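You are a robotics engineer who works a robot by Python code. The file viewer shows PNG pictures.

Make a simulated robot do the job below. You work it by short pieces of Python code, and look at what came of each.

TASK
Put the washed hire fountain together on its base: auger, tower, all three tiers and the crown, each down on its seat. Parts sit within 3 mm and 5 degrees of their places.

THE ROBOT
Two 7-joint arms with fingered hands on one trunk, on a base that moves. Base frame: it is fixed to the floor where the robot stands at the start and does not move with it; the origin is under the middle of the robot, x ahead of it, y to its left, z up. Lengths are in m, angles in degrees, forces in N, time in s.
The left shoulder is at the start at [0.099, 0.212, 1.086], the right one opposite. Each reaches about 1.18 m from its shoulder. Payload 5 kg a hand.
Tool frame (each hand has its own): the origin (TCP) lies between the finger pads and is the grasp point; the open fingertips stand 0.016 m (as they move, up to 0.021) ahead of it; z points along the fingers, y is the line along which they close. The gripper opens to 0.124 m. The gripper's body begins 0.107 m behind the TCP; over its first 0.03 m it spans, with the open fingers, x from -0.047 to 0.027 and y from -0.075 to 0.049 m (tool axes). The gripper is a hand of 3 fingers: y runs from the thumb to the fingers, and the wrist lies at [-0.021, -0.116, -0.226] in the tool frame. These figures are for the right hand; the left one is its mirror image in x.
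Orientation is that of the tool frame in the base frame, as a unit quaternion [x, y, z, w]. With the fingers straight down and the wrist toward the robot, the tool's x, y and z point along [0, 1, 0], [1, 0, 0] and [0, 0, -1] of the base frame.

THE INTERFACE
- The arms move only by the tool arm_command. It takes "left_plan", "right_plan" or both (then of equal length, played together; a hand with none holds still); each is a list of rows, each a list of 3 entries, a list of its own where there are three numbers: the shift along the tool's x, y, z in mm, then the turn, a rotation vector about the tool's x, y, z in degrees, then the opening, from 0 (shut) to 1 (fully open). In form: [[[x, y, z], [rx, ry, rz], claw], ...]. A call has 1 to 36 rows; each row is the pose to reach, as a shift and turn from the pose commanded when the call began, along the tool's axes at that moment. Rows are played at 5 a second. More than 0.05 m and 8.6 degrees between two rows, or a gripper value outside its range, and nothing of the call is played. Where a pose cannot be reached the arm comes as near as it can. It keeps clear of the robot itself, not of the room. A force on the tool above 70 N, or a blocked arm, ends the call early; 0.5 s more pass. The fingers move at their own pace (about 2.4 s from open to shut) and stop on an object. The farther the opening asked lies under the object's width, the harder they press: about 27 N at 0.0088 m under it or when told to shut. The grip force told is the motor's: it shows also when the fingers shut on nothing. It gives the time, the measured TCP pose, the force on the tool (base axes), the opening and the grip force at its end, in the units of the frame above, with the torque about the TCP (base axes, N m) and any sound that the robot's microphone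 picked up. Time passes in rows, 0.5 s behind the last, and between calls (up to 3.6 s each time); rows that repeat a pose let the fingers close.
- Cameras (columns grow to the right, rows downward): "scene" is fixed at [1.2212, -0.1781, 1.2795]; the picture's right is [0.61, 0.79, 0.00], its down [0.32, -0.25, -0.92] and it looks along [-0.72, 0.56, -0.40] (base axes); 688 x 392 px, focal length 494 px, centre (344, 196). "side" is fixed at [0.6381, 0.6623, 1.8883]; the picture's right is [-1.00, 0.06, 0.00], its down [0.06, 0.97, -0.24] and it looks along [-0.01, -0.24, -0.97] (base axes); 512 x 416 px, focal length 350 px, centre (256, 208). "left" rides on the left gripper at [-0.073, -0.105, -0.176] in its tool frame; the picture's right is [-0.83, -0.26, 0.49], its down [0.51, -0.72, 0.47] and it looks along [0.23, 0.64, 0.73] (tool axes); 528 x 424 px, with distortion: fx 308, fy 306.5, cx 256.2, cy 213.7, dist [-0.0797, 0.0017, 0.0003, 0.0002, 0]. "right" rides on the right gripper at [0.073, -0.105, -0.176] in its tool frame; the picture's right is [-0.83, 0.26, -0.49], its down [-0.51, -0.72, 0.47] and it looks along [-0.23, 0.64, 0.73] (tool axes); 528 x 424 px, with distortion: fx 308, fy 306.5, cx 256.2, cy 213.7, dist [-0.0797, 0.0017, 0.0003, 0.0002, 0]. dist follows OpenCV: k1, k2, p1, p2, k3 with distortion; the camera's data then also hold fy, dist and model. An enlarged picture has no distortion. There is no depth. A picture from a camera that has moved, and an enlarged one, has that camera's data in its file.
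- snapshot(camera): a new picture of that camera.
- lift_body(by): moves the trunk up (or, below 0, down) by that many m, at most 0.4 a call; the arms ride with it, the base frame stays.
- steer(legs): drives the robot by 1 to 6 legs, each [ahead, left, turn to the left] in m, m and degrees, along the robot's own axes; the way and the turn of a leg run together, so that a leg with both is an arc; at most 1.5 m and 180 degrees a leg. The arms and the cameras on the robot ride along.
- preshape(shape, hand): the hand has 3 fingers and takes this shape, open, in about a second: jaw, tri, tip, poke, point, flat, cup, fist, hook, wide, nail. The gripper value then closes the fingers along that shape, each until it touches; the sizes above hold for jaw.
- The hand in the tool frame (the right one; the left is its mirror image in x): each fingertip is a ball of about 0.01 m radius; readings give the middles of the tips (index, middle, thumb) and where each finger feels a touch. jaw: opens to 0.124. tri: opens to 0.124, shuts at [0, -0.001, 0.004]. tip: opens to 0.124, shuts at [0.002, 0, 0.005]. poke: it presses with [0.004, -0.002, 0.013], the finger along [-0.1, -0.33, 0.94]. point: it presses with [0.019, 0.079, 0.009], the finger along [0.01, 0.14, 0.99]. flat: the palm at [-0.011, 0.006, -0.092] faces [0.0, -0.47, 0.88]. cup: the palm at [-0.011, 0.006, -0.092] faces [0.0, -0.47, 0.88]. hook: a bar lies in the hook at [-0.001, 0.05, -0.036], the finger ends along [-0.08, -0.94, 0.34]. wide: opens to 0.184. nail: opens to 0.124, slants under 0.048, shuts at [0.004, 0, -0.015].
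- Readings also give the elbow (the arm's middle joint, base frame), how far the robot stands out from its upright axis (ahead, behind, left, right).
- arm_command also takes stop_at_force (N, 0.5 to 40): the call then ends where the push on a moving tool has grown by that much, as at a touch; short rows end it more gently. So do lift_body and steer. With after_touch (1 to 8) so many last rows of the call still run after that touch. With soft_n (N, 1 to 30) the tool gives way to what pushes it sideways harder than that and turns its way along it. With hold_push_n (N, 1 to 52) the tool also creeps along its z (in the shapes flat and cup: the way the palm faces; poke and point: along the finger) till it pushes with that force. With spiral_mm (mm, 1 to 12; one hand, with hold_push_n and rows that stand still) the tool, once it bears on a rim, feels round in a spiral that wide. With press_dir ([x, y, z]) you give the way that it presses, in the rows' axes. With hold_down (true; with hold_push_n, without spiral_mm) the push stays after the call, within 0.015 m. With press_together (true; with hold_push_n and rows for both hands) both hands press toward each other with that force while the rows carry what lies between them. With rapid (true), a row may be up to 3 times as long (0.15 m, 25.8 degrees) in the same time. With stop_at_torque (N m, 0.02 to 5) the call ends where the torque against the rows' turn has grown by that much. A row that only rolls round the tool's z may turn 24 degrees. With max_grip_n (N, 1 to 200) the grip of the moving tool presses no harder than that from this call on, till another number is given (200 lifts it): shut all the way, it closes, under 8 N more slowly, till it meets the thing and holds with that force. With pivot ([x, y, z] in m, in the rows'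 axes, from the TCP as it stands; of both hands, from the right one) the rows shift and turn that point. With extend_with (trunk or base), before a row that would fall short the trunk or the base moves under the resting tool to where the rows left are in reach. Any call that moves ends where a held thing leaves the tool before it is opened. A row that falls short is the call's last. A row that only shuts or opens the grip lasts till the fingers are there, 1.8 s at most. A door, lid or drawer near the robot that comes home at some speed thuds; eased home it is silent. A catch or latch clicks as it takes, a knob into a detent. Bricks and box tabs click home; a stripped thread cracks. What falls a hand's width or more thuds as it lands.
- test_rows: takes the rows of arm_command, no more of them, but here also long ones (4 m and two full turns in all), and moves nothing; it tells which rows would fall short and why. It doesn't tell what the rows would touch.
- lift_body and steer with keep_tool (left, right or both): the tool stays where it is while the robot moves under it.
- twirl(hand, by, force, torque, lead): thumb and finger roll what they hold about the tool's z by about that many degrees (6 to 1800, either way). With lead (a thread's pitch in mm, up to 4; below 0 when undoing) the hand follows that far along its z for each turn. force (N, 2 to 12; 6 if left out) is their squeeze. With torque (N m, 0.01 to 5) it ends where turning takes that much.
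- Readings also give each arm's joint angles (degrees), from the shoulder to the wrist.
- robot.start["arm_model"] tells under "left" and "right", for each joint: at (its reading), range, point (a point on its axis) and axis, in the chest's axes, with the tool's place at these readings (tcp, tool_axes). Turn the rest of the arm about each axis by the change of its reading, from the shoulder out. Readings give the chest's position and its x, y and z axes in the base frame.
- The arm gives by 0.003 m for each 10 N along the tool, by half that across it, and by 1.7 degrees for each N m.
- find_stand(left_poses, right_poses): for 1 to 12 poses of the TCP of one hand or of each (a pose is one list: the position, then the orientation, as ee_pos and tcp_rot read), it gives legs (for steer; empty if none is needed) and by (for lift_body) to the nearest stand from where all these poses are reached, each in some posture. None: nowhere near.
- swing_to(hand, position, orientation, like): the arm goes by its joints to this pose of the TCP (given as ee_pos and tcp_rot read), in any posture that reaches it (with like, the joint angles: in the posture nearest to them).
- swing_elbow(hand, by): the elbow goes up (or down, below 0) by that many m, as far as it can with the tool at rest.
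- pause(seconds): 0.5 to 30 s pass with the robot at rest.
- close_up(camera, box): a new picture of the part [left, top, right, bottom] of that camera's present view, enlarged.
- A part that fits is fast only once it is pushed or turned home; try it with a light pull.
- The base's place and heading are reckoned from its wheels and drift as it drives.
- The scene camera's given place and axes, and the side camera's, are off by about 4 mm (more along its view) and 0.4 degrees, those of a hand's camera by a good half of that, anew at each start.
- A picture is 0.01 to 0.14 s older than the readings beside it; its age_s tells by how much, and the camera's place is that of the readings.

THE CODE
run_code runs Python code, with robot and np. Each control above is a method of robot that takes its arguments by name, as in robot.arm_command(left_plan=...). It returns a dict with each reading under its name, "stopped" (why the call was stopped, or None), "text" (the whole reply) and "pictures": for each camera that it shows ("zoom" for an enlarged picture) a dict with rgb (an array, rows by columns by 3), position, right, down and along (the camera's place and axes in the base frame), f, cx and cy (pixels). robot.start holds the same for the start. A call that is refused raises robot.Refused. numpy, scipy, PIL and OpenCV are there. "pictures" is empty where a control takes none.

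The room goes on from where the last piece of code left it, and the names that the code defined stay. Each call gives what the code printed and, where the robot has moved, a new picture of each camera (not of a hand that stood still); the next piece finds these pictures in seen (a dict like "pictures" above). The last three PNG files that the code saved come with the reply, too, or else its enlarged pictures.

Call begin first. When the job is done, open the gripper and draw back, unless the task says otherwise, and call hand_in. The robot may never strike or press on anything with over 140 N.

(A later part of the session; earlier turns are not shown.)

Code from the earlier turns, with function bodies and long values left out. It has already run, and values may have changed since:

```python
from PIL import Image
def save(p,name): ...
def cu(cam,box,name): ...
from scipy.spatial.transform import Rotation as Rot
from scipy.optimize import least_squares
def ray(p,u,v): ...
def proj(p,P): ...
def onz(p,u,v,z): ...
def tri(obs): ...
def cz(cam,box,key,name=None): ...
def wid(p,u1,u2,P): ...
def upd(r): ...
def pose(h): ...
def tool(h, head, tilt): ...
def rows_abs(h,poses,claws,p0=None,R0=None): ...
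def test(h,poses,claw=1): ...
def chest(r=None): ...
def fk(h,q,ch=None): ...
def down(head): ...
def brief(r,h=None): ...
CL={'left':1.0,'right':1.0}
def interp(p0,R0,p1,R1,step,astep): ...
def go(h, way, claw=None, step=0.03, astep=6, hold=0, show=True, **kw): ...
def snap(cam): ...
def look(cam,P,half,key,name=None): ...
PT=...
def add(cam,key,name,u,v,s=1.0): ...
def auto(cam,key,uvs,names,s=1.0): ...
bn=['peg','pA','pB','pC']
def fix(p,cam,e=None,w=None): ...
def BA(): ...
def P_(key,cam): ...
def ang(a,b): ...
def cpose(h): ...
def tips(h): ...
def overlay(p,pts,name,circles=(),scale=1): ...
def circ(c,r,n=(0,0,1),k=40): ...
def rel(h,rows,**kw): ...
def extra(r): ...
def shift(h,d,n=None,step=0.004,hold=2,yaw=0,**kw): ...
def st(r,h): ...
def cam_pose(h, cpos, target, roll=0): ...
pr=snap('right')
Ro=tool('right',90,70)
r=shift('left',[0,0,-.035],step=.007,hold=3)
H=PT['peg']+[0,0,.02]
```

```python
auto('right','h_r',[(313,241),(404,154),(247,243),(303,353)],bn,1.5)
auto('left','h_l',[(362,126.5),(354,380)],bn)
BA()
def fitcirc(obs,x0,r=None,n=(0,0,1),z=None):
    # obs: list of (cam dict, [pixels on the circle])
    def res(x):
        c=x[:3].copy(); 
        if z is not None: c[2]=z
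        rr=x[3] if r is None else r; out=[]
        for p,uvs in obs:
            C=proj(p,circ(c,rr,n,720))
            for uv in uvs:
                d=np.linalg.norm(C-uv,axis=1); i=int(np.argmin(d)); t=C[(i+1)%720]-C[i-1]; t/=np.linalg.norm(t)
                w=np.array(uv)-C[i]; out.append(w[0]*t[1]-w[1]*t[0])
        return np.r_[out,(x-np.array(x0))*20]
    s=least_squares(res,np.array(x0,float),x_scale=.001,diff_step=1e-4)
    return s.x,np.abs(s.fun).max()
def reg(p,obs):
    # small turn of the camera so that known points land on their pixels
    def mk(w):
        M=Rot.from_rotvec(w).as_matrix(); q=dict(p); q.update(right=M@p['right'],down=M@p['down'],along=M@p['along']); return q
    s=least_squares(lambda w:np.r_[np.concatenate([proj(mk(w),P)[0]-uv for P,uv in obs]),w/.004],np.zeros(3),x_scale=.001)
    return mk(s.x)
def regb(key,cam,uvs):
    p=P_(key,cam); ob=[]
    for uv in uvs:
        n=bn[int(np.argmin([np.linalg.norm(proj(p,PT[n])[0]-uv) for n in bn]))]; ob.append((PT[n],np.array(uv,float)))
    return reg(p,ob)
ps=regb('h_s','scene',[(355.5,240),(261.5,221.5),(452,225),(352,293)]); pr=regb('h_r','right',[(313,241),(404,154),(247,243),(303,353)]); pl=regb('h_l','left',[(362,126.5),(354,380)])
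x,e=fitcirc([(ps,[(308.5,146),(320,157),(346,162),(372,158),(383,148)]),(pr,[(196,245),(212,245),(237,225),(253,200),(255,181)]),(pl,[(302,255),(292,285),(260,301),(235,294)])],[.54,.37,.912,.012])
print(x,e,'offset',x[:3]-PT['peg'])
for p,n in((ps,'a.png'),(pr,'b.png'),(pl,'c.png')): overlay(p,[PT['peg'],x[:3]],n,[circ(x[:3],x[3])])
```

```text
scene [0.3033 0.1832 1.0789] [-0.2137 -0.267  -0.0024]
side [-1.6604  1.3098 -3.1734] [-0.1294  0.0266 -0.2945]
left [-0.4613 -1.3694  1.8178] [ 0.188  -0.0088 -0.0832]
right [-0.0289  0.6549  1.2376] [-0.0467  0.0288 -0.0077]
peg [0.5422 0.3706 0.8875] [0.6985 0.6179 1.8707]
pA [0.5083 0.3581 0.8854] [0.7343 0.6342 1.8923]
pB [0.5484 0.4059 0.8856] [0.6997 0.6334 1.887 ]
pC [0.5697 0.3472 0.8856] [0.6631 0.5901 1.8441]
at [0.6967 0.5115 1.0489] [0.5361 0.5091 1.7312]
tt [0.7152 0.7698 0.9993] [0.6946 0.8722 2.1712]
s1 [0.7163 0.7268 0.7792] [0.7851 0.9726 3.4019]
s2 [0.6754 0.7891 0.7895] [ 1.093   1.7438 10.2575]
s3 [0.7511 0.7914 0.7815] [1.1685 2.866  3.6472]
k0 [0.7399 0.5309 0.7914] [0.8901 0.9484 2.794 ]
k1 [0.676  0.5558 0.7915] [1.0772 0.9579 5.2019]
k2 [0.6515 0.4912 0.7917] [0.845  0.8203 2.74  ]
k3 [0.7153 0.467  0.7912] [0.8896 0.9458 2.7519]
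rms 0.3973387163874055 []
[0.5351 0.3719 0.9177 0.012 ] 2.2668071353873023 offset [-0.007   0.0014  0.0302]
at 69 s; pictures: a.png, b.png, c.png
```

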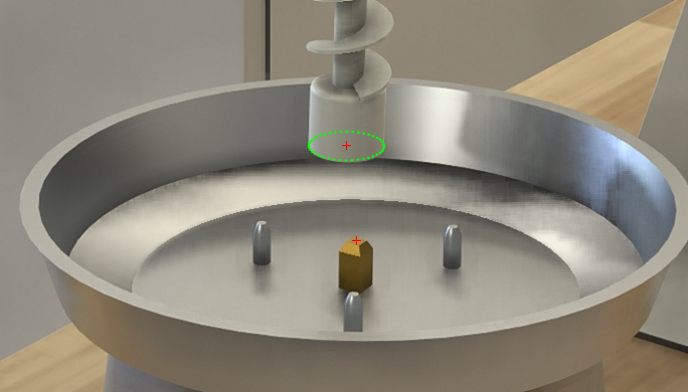

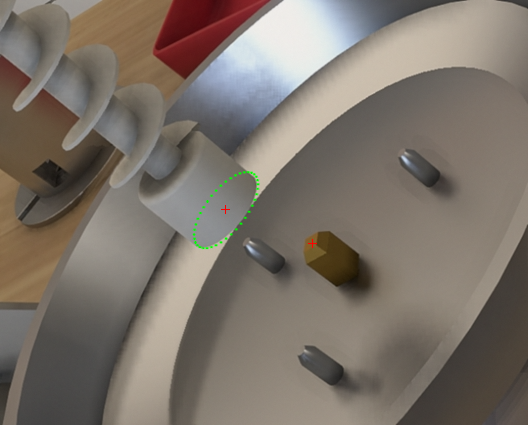

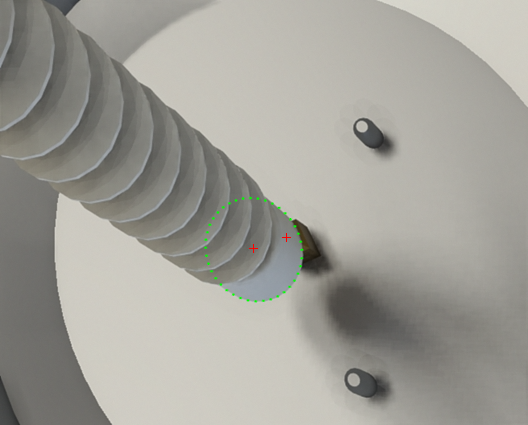

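```python
def align(a,b):
    a=np.array(a)/np.linalg.norm(a);b=np.array(b)/np.linalg.norm(b);c=np.cross(a,b);s=np.linalg.norm(c)
    return Rot.from_rotvec(c/s*np.arctan2(s,a@b)) if s>1e-9 else Rot.identity()
p,R=pose('left'); g=p+R.apply([0,.0015,.004]); hub=x[:3]
hub_t=R.inv().apply(hub-p)
dR=align(hub-g,[0,0,-1]); R1=dR*R
p1=PT['peg']+[0,0,.007]-R1.apply(hub_t)
print(np.degrees(dR.magnitude()),p1-p)
r=go('left',[(p1,R1)],step=.004,astep=.5,hold=4); st(r,'left')
look('scene',H,57,'h_s','a.png'); look('right',H,50,'h_r','b.png'); look('left',H,50,'h_l','c.png')
```

```text
1.995069483118378 [-0.001  -0.0003 -0.0231]
left p [0.5404 0.368  1.1272] z [ 0.028 -0.012 -1.   ] yhead 20.2 F [-0.7, 0.4, -0.4] T [0.0, 0.02, 0.01] w 0.0042 g 9.0 
   q [11.5, 104.0, 16.0, 139.1, 64.5, -71.9, 80.9] elb [0.1195, 0.6732, 1.4015]
left p [0.5404 0.368  1.1272] z [ 0.028 -0.012 -1.   ] yhead 20.2 F [-0.7, 0.4, -0.4] T [0.0, 0.02, 0.01] w 0.0042 g 9.0 
   q [11.5, 104.0, 16.0, 139.1, 64.5, -71.9, 80.9] elb [0.1195, 0.6732, 1.4015]
['clock: 71.0', 'left_mean force: [-0.08, 0.33, -0.46]', 'left_touch: [[-0.0066, 0.0046, 0.0039], [0.0054, 0.0049, 0.0039], [0.0003, -0.0037, 0.0033]]', 'right_mean force: [0.08, -0.19, -0.27]', "left joints allow a turn about the tool's z of: [240.0, -110.0]"]
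[[-0.012, 0.0085, 0.005], [0.0127, 0.0085, 0.0038], [-0.0008, -0.0123, 0.0026]]
at 71 s; pictures: scene, left, side, a.png, b.png, c.png
```

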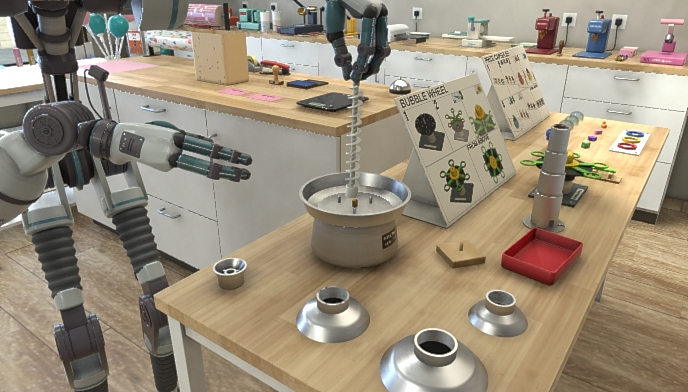

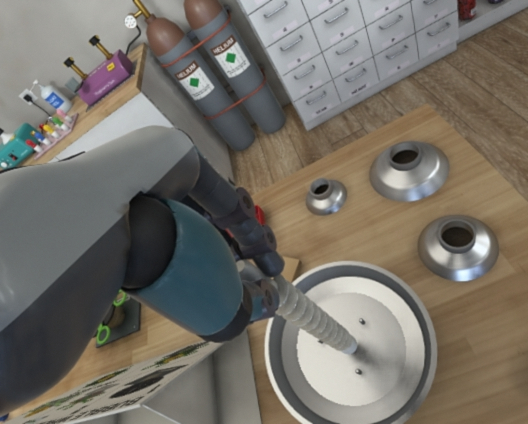

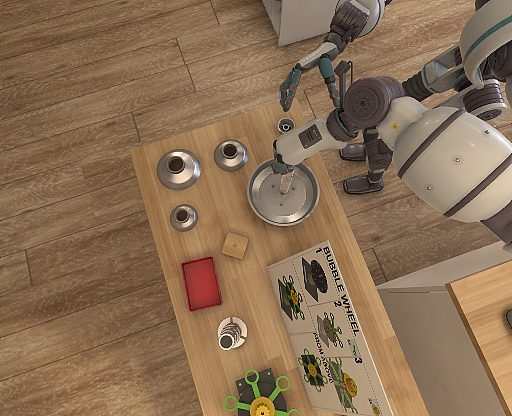

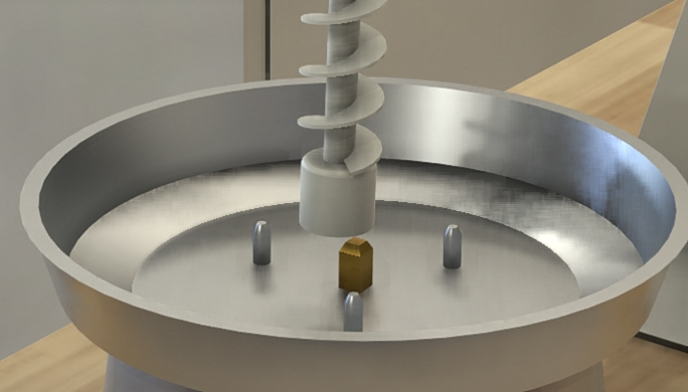

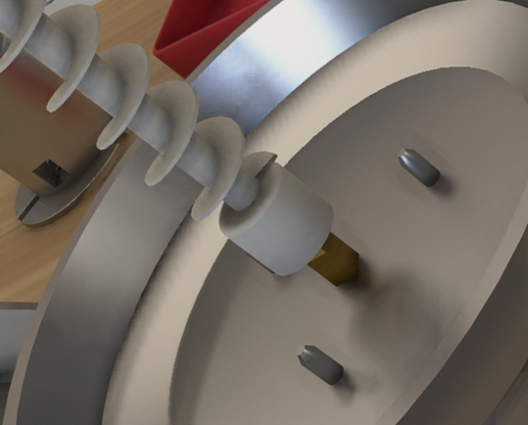

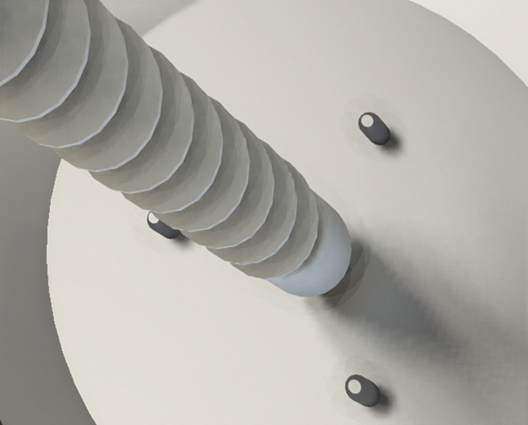

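```python
ps=regb('h_s','scene',[(355.5,240),(261.5,221.5),(452,225),(352,293)]); pr=regb('h_r','right',[(404,154),(303,353)]); pl=regb('h_l','left',[(367.5,120.5),(355,386.5)])
x,e=fitcirc([(ps,[(299.5,221),(311,232),(337,237),(363,233),(374.5,222)]),(pr,[(275,274),(290,274),(314,255),(330,231),(332,211)]),(pl,[(351,250),(340,282),(306,297),(281,290)])],[.54,.37,.895,.012])
print(x,e,'offset',x[:3]-PT['peg'])
d=PT['peg']-x[:3]; d[2]=-.003
r=shift('left',d,step=.002,hold=3); st(r,'left')
look('scene',H,57,'h_s','a.png'); look('right',H,50,'h_r','b.png'); look('left',H,50,'h_l','c.png')
```

```text
[0.539  0.3654 0.8951 0.0122] 2.4744576204241158 offset [-0.0031 -0.0052  0.0076]
left p [0.544  0.3732 1.1247] z [ 0.028 -0.012 -1.   ] yhead 20.2 F [0.3, 0.3, -0.6] T [-0.01, -0.01, 0.0] w 0.0042 g 7.8 
   q [11.8, 103.3, 15.4, 138.5, 64.0, -71.7, 80.0] elb [0.1195, 0.676, 1.395]
['clock: 72.5', 'left_mean force: [-0.32, -0.15, -0.67]', 'left_touch: [[-0.0062, 0.0039, 0.0042], [0.0062, 0.0052, 0.0039], [0.0008, -0.0037, 0.0037]]', 'right_mean force: [-0.26, 0.0, -0.24]', "left joints allow a turn about the tool's z of: [240.0, -110.0]"]
[[-0.012, 0.0085, 0.005], [0.0127, 0.0085, 0.0038], [-0.0008, -0.0123, 0.0026]]
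at 73 s; pictures: scene, left, side, a.png, b.png, c.png
```

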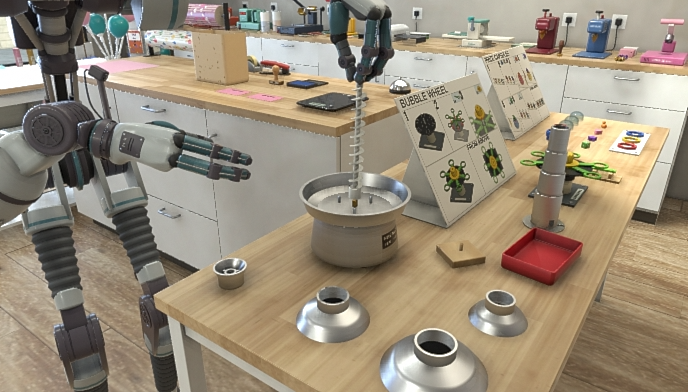

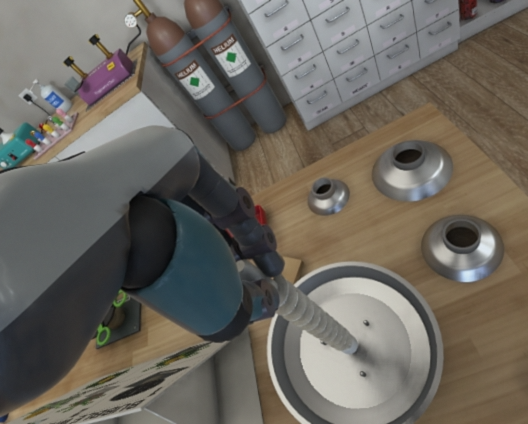

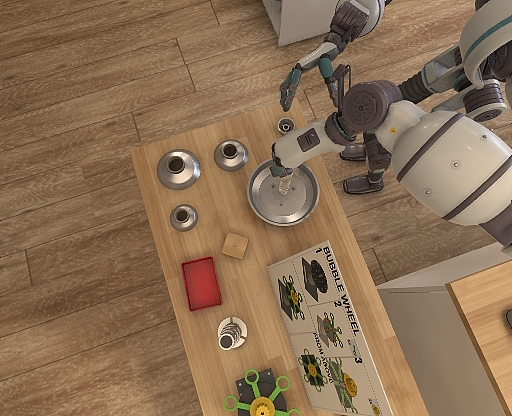

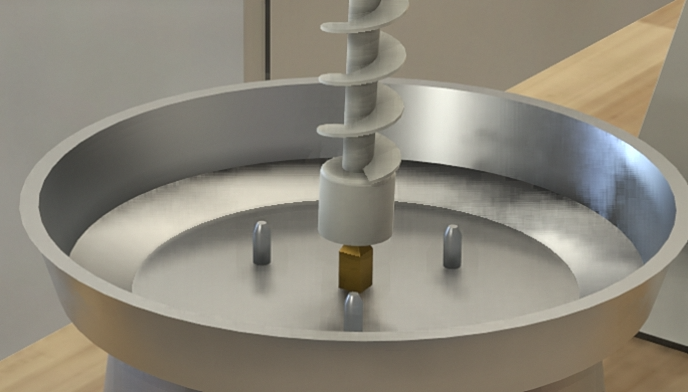

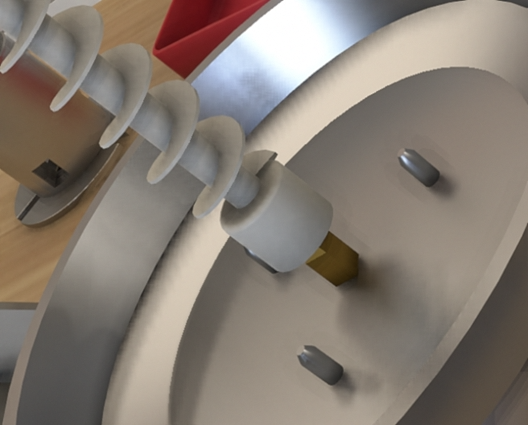

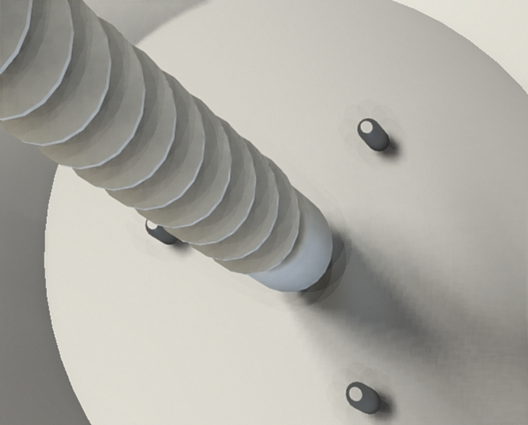

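```python
r=shift('left',[0,0,-.024],step=.001,hold=0,stop_at_force=2.0); st(r,'left')
look('scene',H,57,'h_s','a.png'); look('right',H,50,'h_r','b.png')
```

```text
left p [0.5442 0.3736 1.1213] z [ 0.028 -0.012 -1.   ] yhead 20.2 F [0.1, 0.3, 1.6] T [-0.07, -0.06, 0.01] w 0.0021 g 10.2 
   q [11.3, 103.3, 15.3, 138.5, 63.5, -71.4, 80.3] elb [0.1184, 0.6727, 1.3965]
STOPPED stopped in row 6 (left hand): the force on the tool changed by as much as was asked; the commanded pose now lies on the row's line, as far along as the tool got
['clock: 74.3', 'left_touch: [[-0.0056, 0.0041, 0.0045], [0.0052, 0.0054, 0.0034], [0.0003, -0.0041, 0.0024]]', "left joints allow a turn about the tool's z of: [240.0, -110.0]", "stopped in row 6 (left hand): the force on the tool changed by as much as was asked; the commanded pose now lies on the row's line, as far along as the tool got"]
[[-0.0126, 0.0085, 0.005], [0.0123, 0.009, 0.0042], [0.0002, -0.0124, 0.0028]]
at 74 s; pictures: scene, left, side, a.png, b.png
```

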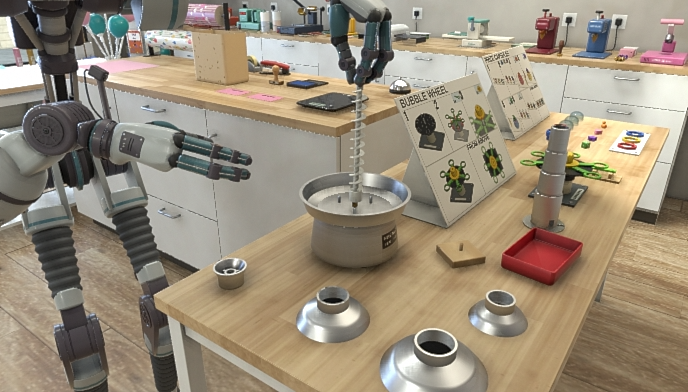

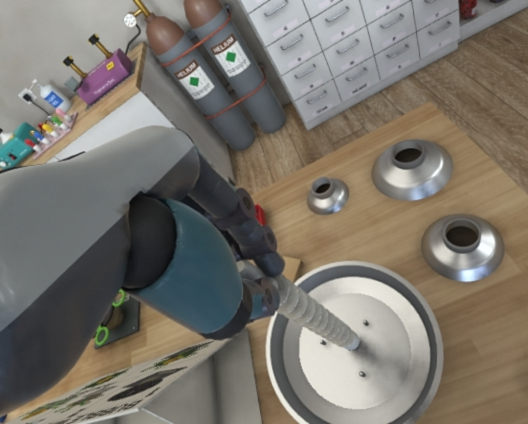

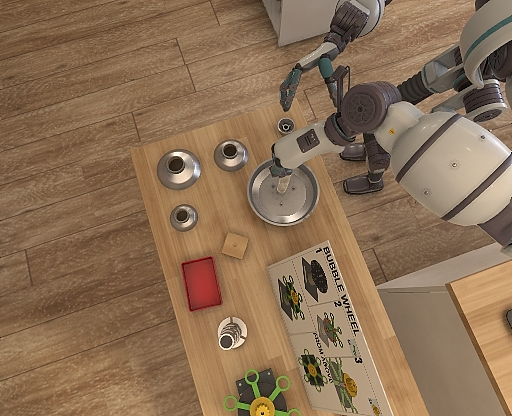

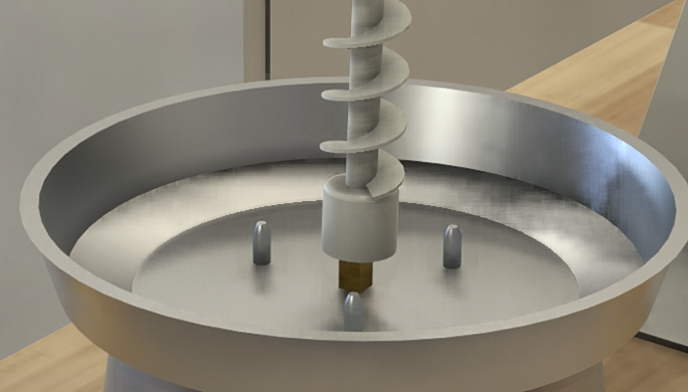

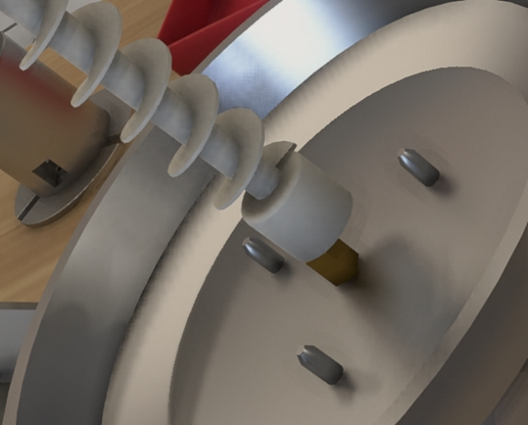

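```python
ps=regb('h_s','scene',[(261.5,221.5),(452,225),(352,293)]); pr=regb('h_r','right',[(404,154),(247,243),(303,353)])
x,e=fitcirc([(ps,[(322.5,247),(334,258),(360,263),(386,259),(397.5,248)]),(pr,[(296,261),(311,261),(335,243),(351,219),(352,199)])],[.54,.37,.888,.012],r=.012)
print(x,e,'offset',x[:3]-PT['peg'])
for p,n in((ps,'a.png'),(pr,'b.png')): overlay(p,[PT['peg'],x[:3]],n,[circ(x[:3],.012)])
```

```text
[0.5475 0.3684 0.8879 0.012 ] 1.4646699955471032 offset [ 0.0053 -0.0022  0.0004]
at 74 s; pictures: a.png, b.png
```

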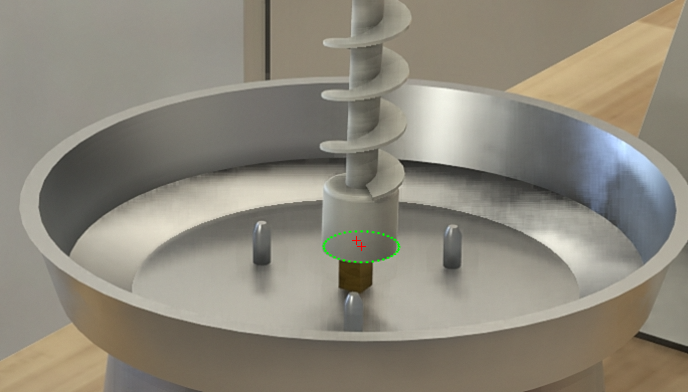

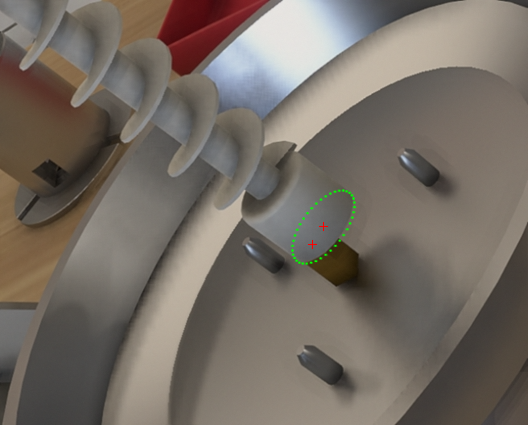

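```python
r=shift('left',[0,0,.003],step=.001,hold=2); st(r,'left')
ims=[]
for k in range(6):
    a=look('scene',H,57,'h_s')['rgb'][140:310,270:440]; b=look('right',H,50,'h_r')['rgb'][130:300,210:380]
    ims.append(np.vstack([a,b]))
    if k<5: r=upd(robot.pause(seconds=0.6)); print(r['left_ee_pos'],r['left_grip_width'],r['left_fingertips'])
Image.fromarray(np.hstack(ims).astype(np.uint8)).save('a.png')
```

```text
left p [0.5453 0.3749 1.1245] z [ 0.028 -0.012 -1.   ] yhead 20.1 F [0.6, -0.2, -0.4] T [0.02, 0.0, 0.02] w 0.0028 g 8.4 
   q [11.6, 103.3, 15.3, 138.3, 63.8, -71.5, 80.0] elb [0.1181, 0.6728, 1.3946]
['clock: 75.3', 'left_mean force: [-0.28, 0.18, -0.58]', 'left_touch: [[-0.0064, 0.0041, 0.0041], [0.0059, 0.0049, 0.0042], [0.0003, -0.0046, 0.0029]]', 'right_mean force: [-0.37, 0.25, -0.07]', "left joints allow a turn about the tool's z of: [240.0, -110.0]"]
[[-0.0129, 0.0071, 0.0037], [0.0123, 0.009, 0.0042], [-0.0002, -0.0129, 0.0036]]
[0.5454, 0.3749, 1.1245] 0.0028 [[-0.0129, 0.0071, 0.0037], [0.0123, 0.009, 0.0042], [-0.0002, -0.0129, 0.0036]]
[0.5453, 0.3749, 1.1245] 0.0028 [[-0.0129, 0.0071, 0.0037], [0.0123, 0.009, 0.0042], [-0.0002, -0.0129, 0.0036]]
[0.5453, 0.3749, 1.1245] 0.0028 [[-0.0129, 0.0071, 0.0037], [0.0123, 0.009, 0.0042], [-0.0002, -0.0129, 0.0036]]
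[0.5454, 0.3749, 1.1245] 0.0028 [[-0.0129, 0.0071, 0.0037], [0.0123, 0.009, 0.0042], [-0.0002, -0.0129, 0.0036]]
[0.5454, 0.3749, 1.1245] 0.0042 [[-0.0132, 0.0088, 0.0058], [0.0123, 0.009, 0.0042], [-0.0005, -0.0124, 0.0033]]
at 78 s; pictures: scene, side, a.png
```

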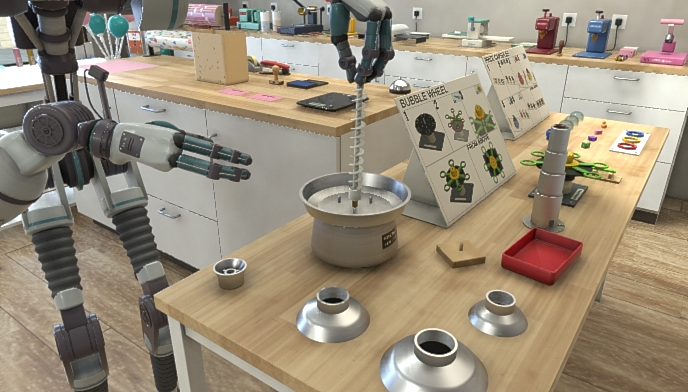

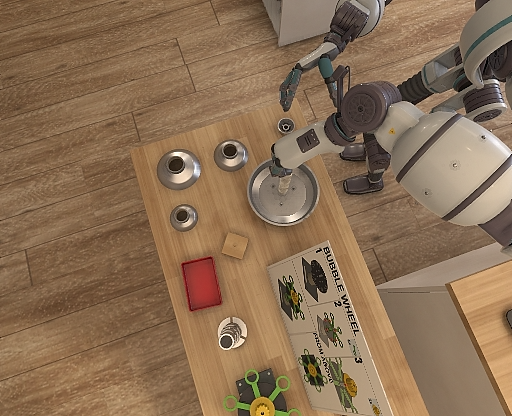

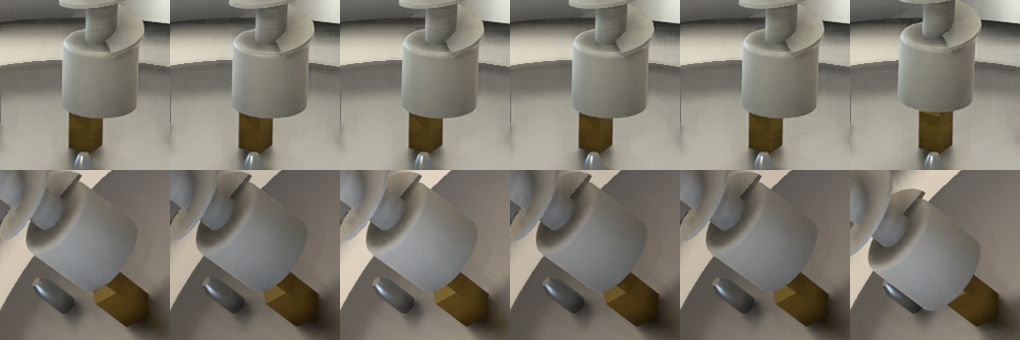

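```python
look('scene',H,57,'h_s','a.png'); look('right',H,50,'h_r','b.png')
ps=regb('h_s','scene',[(261.5,221.5),(452,225),(352,293)]); pr=regb('h_r','right',[(404,154),(303,353)])
for p,n in((ps,'a.png'),(pr,'b.png')): overlay(p,[PT['peg']],n,[circ(PT['peg']+[0,0,.003],.012)])
```

```text
at 78 s; pictures: a.png, b.png
```

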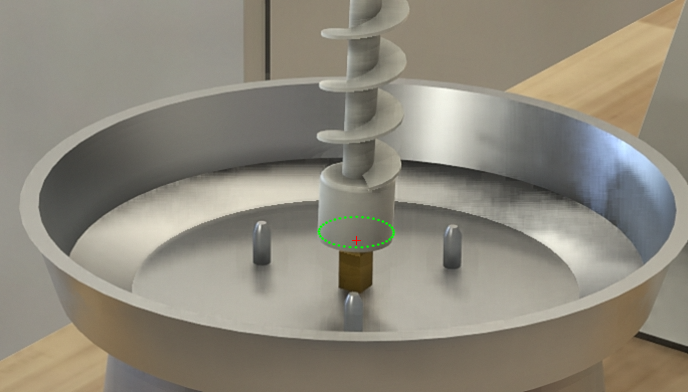

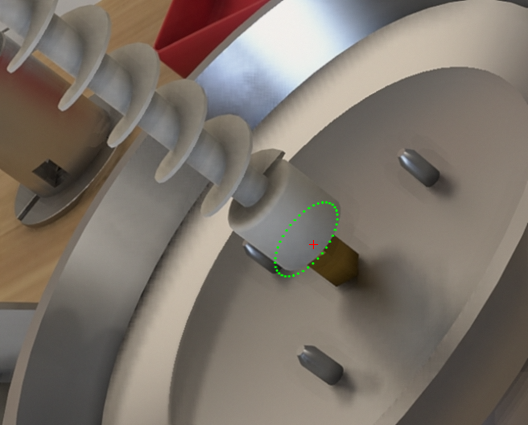

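```python
p,R=pose('left')
rows=[[list(map(float,R.inv().apply(d)*1000)),[0,0,0],0.0] for d in [[-.0015,.0011,-.001]]+[[-.0015,.0011,-.001-.002*k] for k in range(1,12)]]
r=rel('left',rows,stop_at_force=2.0); st(r,'left')
def views(dz=None):
    look('scene',H,57,'h_s'); look('right',H,50,'h_r')
    ps=regb('h_s','scene',[(261.5,221.5),(452,225),(352,293)]); pr=regb('h_r','right',[(404,154),(303,353)])
    for p,n in((ps,'a.png'),(pr,'b.png')): overlay(p,[],n,[circ(PT['peg']+[0,0,dz],.012)] if dz is not None else [])
    return ps,pr
ps,pr=views(r['left_ee_pos'][2]-1.1213)
```

```text
left p [0.5421 0.3756 1.12  ] z [ 0.027 -0.014 -1.   ] yhead 20.2 F [-0.9, -1.7, 1.5] T [0.01, 0.01, 0.01] w 0.0022 g 9.9 
   q [11.8, 102.6, 14.8, 138.7, 63.0, -71.8, 80.0] elb [0.1163, 0.6774, 1.39]
STOPPED stopped in row 6 (left hand): the force on the tool changed by as much as was asked; the commanded pose now lies on the row's line, as far along as the tool got
['clock: 79.9', 'left_touch: [[-0.0058, 0.0045, 0.0046], [0.0067, 0.0047, 0.004], [-0.0007, -0.0037, 0.0028]]', "left joints allow a turn about the tool's z of: [240.0, -110.0]", "stopped in row 6 (left hand): the force on the tool changed by as much as was asked; the commanded pose now lies on the row's line, as far along as the tool got"]
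[[-0.0121, 0.0084, 0.0052], [0.0129, 0.0078, 0.0048], [-0.0008, -0.0121, 0.0038]]
at 80 s; pictures: scene, left, side, a.png, b.png
```

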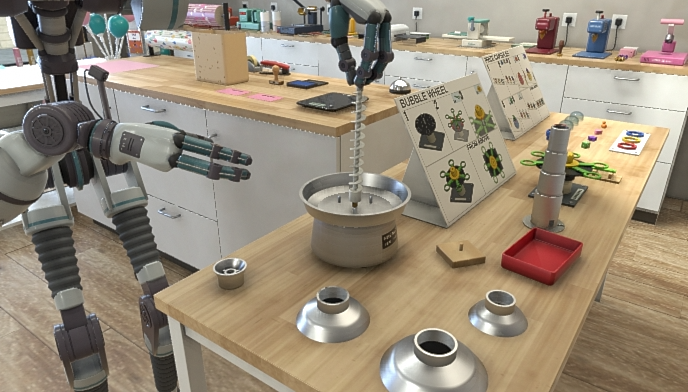

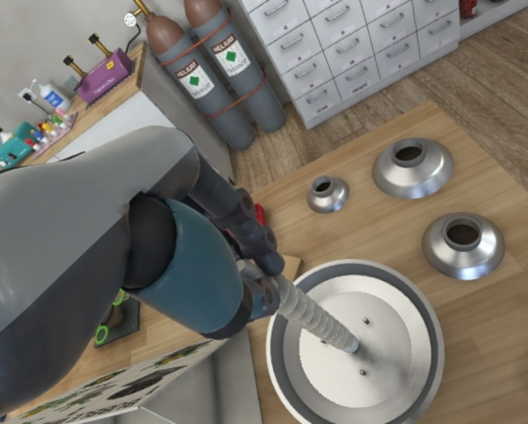

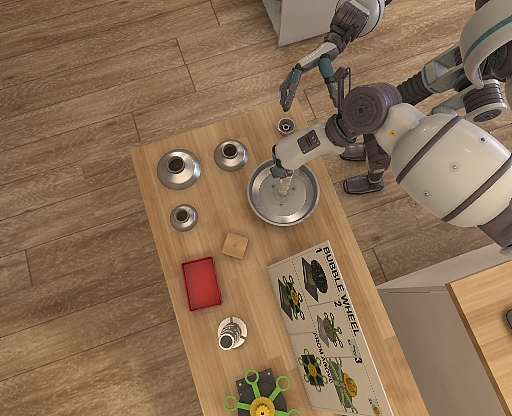

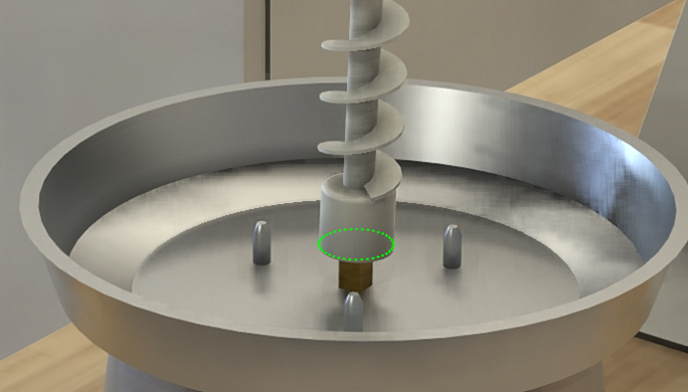

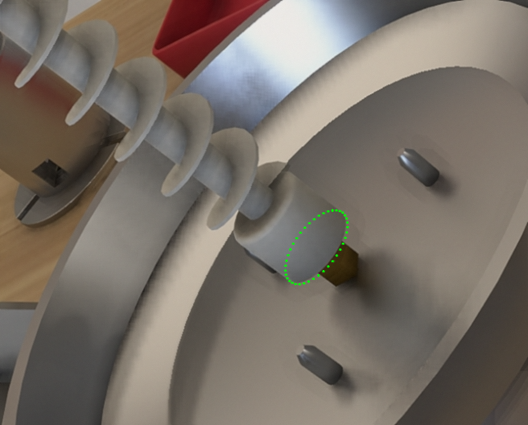

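```python
r=shift('left',[-.001,-.004,0],step=.002,hold=0)
z0=r['left_ee_pos'][2]
def twist(h,deg,n,push,piv,**kw):
    p,R=pose(h); ax=R.inv().apply([0,0,1])
    rows=[[[0,0,0],list(map(float,ax*deg*k/n)),CL[h]] for k in range(1,n+1)]
    return rel(h,rows,hold_push_n=push,press_dir=list(map(float,-ax)),pivot=piv,**kw)
for i in range(8):
    r=twist('left',8,4,2.5,[0,.0015,.004])
    R=Rot.from_quat(r['left_tcp_rot']).as_matrix()
    print(i,r['left_ee_pos'],'%.1f'%np.degrees(np.arctan2(R[1,1],R[0,1])),r['left_force'],r['left_ft_torque'],r['left_grip_width'],r['stopped'])
    if r['left_ee_pos'][2]<z0-.004 or r['stopped']: break
st(r,'left')
ps,pr=views(r['left_ee_pos'][2]-1.1213)
```

```text
0 [0.5412, 0.3715, 1.1198] 28.0 [0.0, 0.4, 2.3] [0.03, 0.02, 0.03] 0.0018 None
1 [0.5423, 0.3716, 1.1186] 36.3 [0.2, 0.5, 1.7] [-0.01, -0.02, -0.01] 0.0034 None
2 [0.542, 0.3703, 1.1184] 44.2 [-0.4, -0.4, 2.0] [0.05, 0.02, 0.04] 0.0028 None
3 [0.5416, 0.3701, 1.1176] 52.3 [0.3, -1.4, 0.2] [-0.01, -0.02, 0.01] 0.0015 None
4 [0.5415, 0.3706, 1.1165] 60.2 [0.6, -0.2, -0.2] [-0.02, 0.02, -0.01] 0.0012 None
5 [0.5438, 0.3694, 1.1123] 68.2 [0.0, -1.6, 0.3] [0.01, 0.02, -0.01] 0.0012 None
left p [0.5438 0.3694 1.1123] z [ 0.032  0.016 -0.999] yhead 68.2 F [0.0, -1.6, 0.3] T [0.01, 0.02, -0.01] w 0.0012 g 8.4 
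   q [-7.0, 126.0, 26.8, 135.0, 76.9, -87.9, 135.1] elb [0.2318, 0.5867, 1.5249]
['clock: 88.5', 'left_touch: [[-0.0057, 0.0041, 0.0044], [0.0061, 0.0043, 0.0034], [0.0003, -0.0038, 0.0038]]', "left joints allow a turn about the tool's z of: [290.0, -60.0]"]
[[-0.012, 0.0076, 0.0053], [0.0127, 0.0078, 0.0041], [0.0007, -0.0127, 0.0031]]
at 89 s; pictures: scene, left, side, a.png, b.png
```

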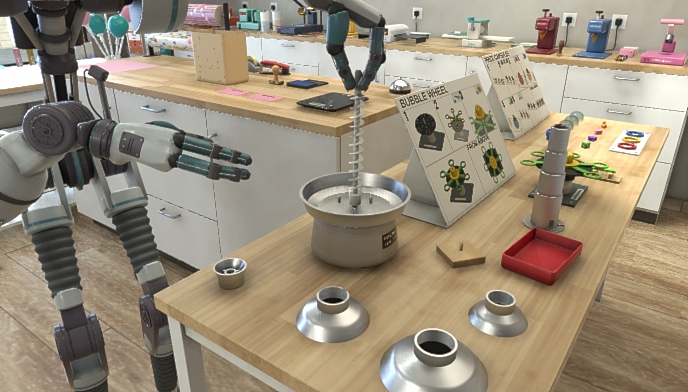

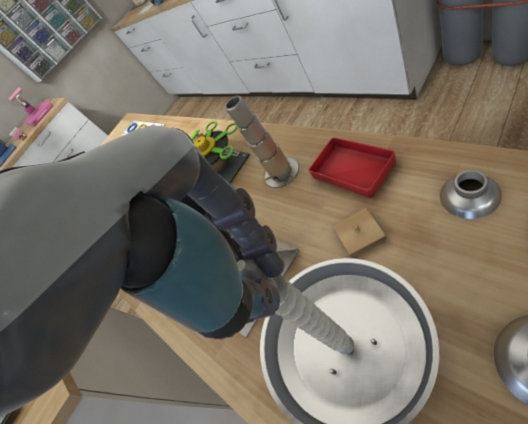

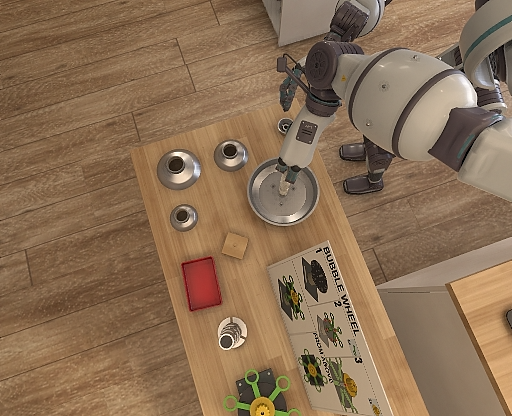

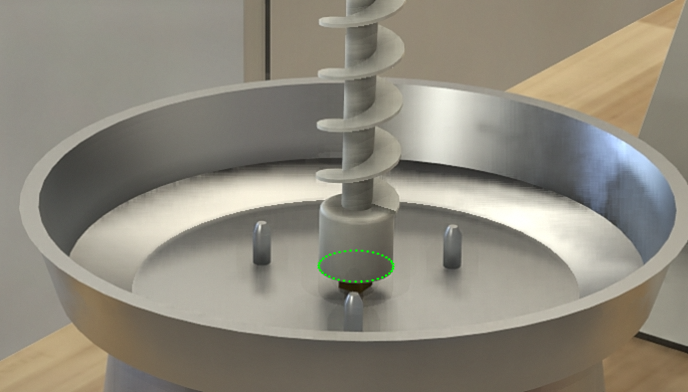

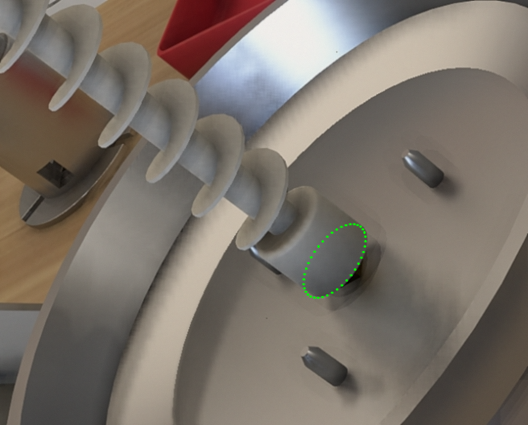

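```python
r=shift('left',[0,0,-.014],step=.001,hold=0,stop_at_force=3.5); st(r,'left')
ps,pr=views(r['left_ee_pos'][2]-1.1213)
```

```text
left p [0.5418 0.3711 1.1065] z [ 0.032  0.016 -0.999] yhead 68.1 F [0.0, 1.2, 0.4] T [0.06, -0.01, 0.0] w 0.0019 g 10.7 
   q [-7.7, 126.2, 26.6, 135.1, 76.2, -87.6, 135.7] elb [0.2386, 0.5877, 1.5239]
STOPPED stopped in row 10 (left hand): the force on the tool changed by as much as was asked; the commanded pose now lies on the row's line, as far along as the tool got
['clock: 91.0', 'left_touch: [[-0.0059, 0.0048, 0.0051], [0.0066, 0.0033, 0.004], [0.0002, -0.0043, 0.0031]]', "left joints allow a turn about the tool's z of: [290.0, -60.0]", "stopped in row 10 (left hand): the force on the tool changed by as much as was asked; the commanded pose now lies on the row's line, as far along as the tool got"]
[[-0.012, 0.0076, 0.0053], [0.0123, 0.0082, 0.0047], [-0.0014, -0.0112, 0.003]]
at 91 s; pictures: scene, left, side, a.png, b.png
```

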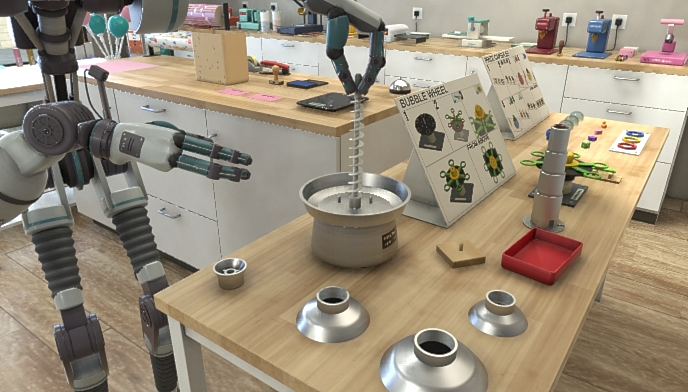

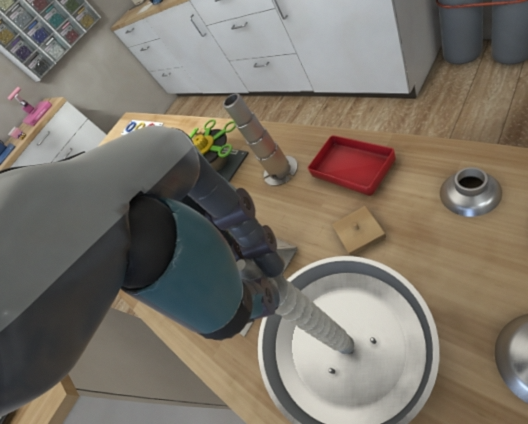

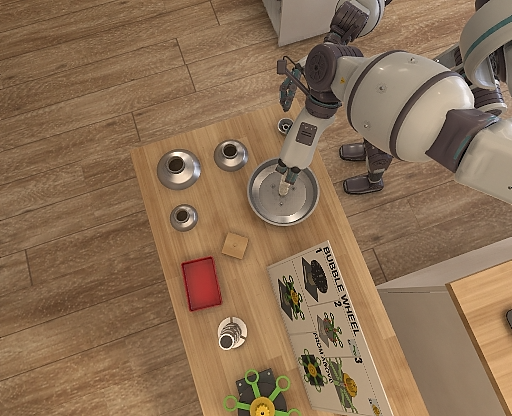

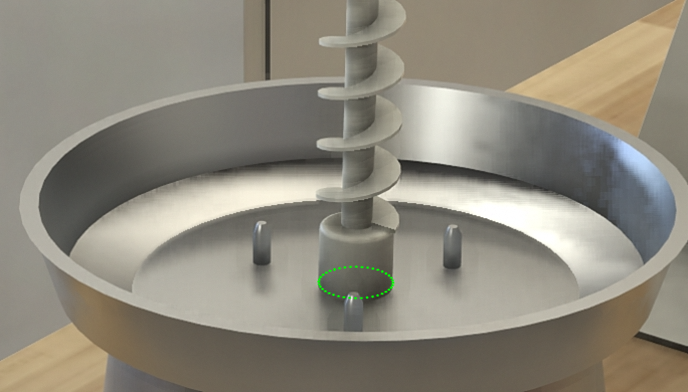

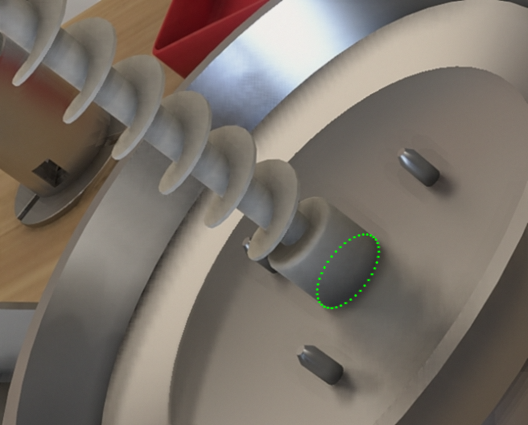

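```python
r=rel('left',[[[0,0,0],[0,0,0],c] for c in (.08,.12,.2,.3,.4,.4,.4)])
r=shift('left',[0,0,.08],step=.01,hold=1)
r=go('left',[([.55,.40,1.21],down(40))],hold=2)
ATB=np.array([.5422,.3706,1.128])
look('scene',[.542,.371,1.0],135,'au_s','a.png'); look('right',ATB,50,'au_r','b.png'); look('left',ATB,60,'au_l','c.png')
```

```text
left p [0.5489 0.3995 1.2103] z [-0.     0.004 -1.   ] yhead 39.9 F [0.3, -1.0, 0.6] T [0.06, 0.01, 0.01] w 0.0486 g 0.0 
   q [10.6, 111.8, 25.2, 132.9, 76.4, -84.7, 92.4] elb [0.1324, 0.6488, 1.4664]
at 99 s; pictures: scene, left, side, a.png, b.png, c.png
```

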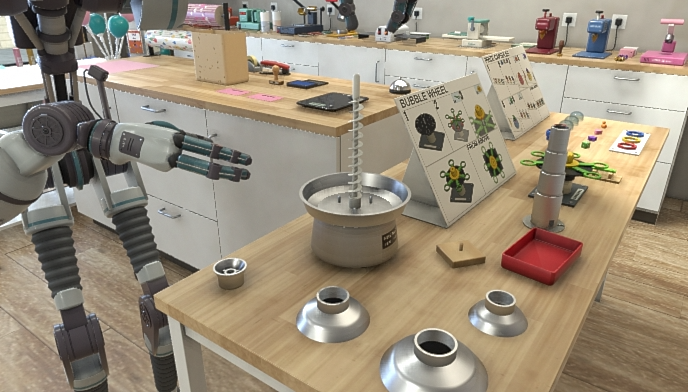

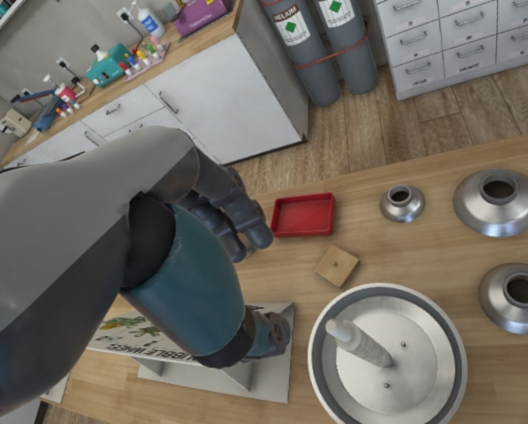

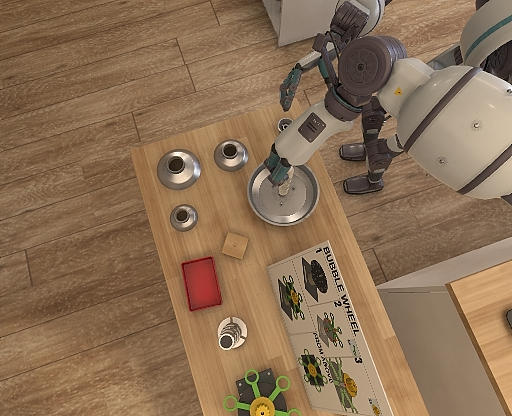

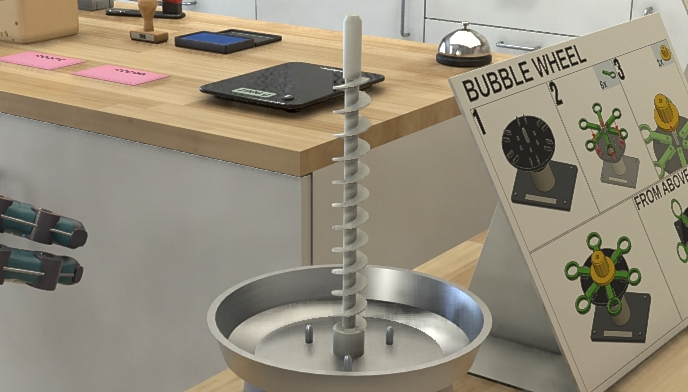

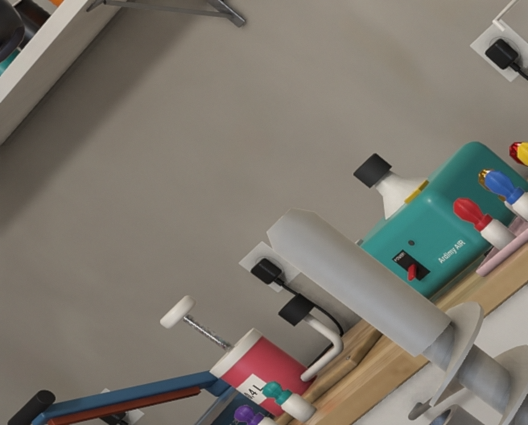

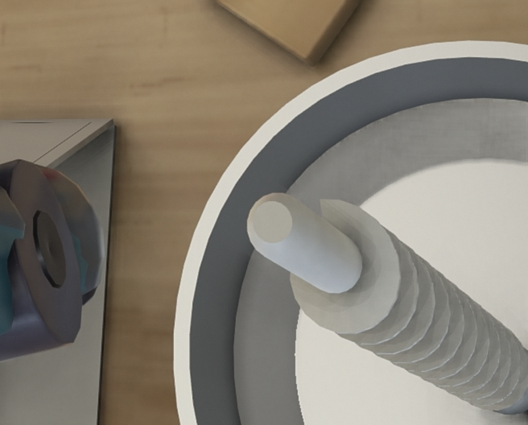

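```python
X,e=tri([(P_('au_s','scene'),352.5,16),(P_('au_r','right'),278,220),(P_('au_l','left'),272,221)]); print('auger top',X,e); ATB=X
TT=PT['tt'].copy()
Rg=down(10)
r=go('left',[([.62,.55,1.21],down(25)),([.715,.77,1.18],Rg),([.7135,.7695,1.05],Rg)],claw=.6,hold=3)
look('left',TT+[0,0,-.04],100,'T_l6','a.png'); look('scene',TT,57,'T_s6','b.png')
```

```text
auger top [0.5427 0.3705 1.1256] [0.0006, 0.0009, 0.0007]
left p [0.7133 0.7672 1.0479] z [-0.002  0.001 -1.   ] yhead 10.0 F [-0.7, 0.5, -0.5] T [0.04, 0.04, 0.02] w 0.0721 g 0.0 
   q [-19.0, 105.1, 24.6, 74.8, 105.0, -39.2, 1.7] elb [0.1746, 0.6691, 1.3745]
at 103 s; pictures: scene, left, side, a.png, b.png
```

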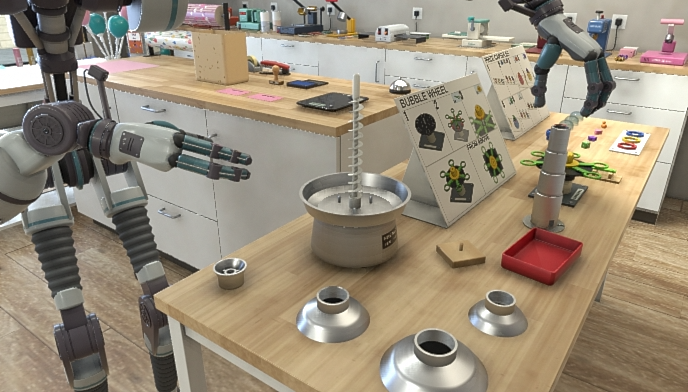

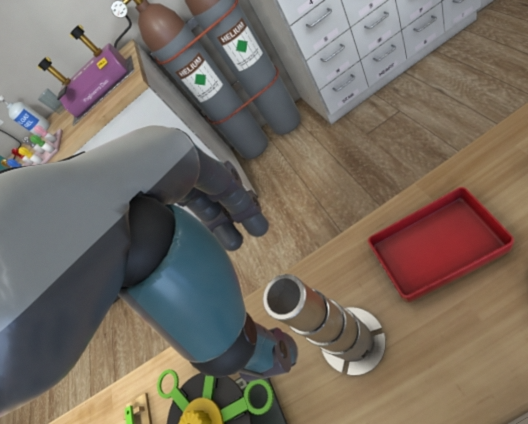

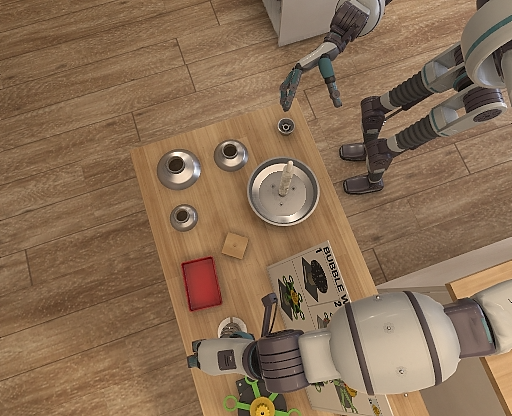

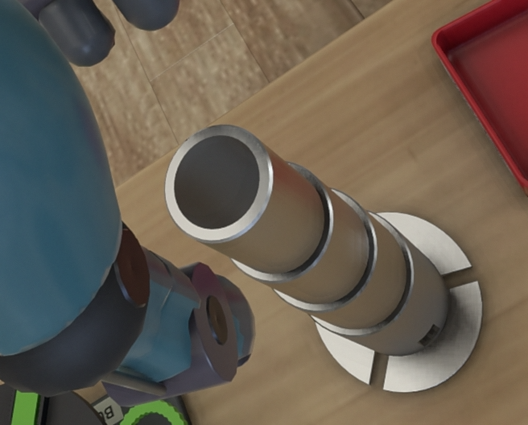

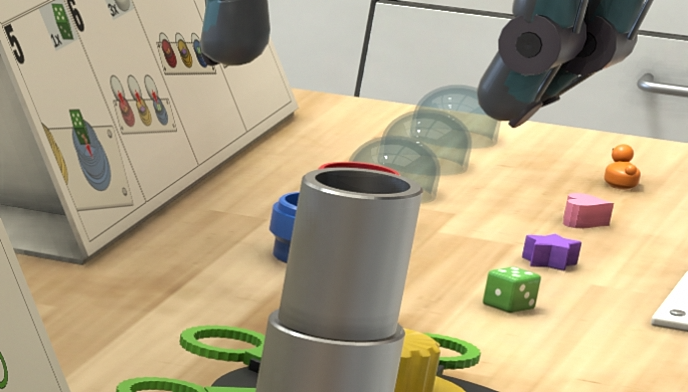

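```python
pl=P_('T_l6','left'); ps=P_('T_s6','scene')
x,e=fitcirc([(pl,[(174.5,187),(217,136),(259,178),(216,228),(186,152),(248,210)]),(ps,[(315,179),(362,170),(411,186),(362,194)])],[.715,.77,.999,.015]); print('bore',x,e)
TT=x[:3].copy()
psc=P_('T_scene','scene')
# flange top edge
xf,e=fitcirc([(pl,[(390,212),(440,229),(470,264),(482,300),(470,356),(420,390),(350,372),(322,335)]),(psc,[(259,334),(280,353),(389,346),(280,314)])],[.715,.77,.78,.044]); print('flange',xf,e)
for uv in [(471.5,266),(477,281),(370,384),(383,390)]:
    q=onz(pl,*uv,xf[2]); print(q,ang(xf,q))
steps=[(TT[2]-.045,.0215),(TT[2]-.095,.024),(TT[2]-.145,.027)]
C=[circ(TT,.0185),circ(xf[:3],xf[3])]+[circ([TT[0],TT[1],z],r_) for z,r_ in steps]
overlay(pl,[],'a.png',C,2); overlay(psc,[],'b.png',C,2)
```

```text
bore [0.7154 0.7689 0.9994 0.015 ] 1.4461982608919828
flange [0.7145 0.7692 0.7797 0.0438] 0.720132639691542
[0.7202 0.7259 0.7797] -82.4576155101745
[0.7127 0.7258 0.7797] -92.27316541426993
[0.6774 0.7926 0.7797] 147.7421255411927
[0.6737 0.7869 0.7797] 156.5649477416699
at 103 s; pictures: a.png, b.png
```

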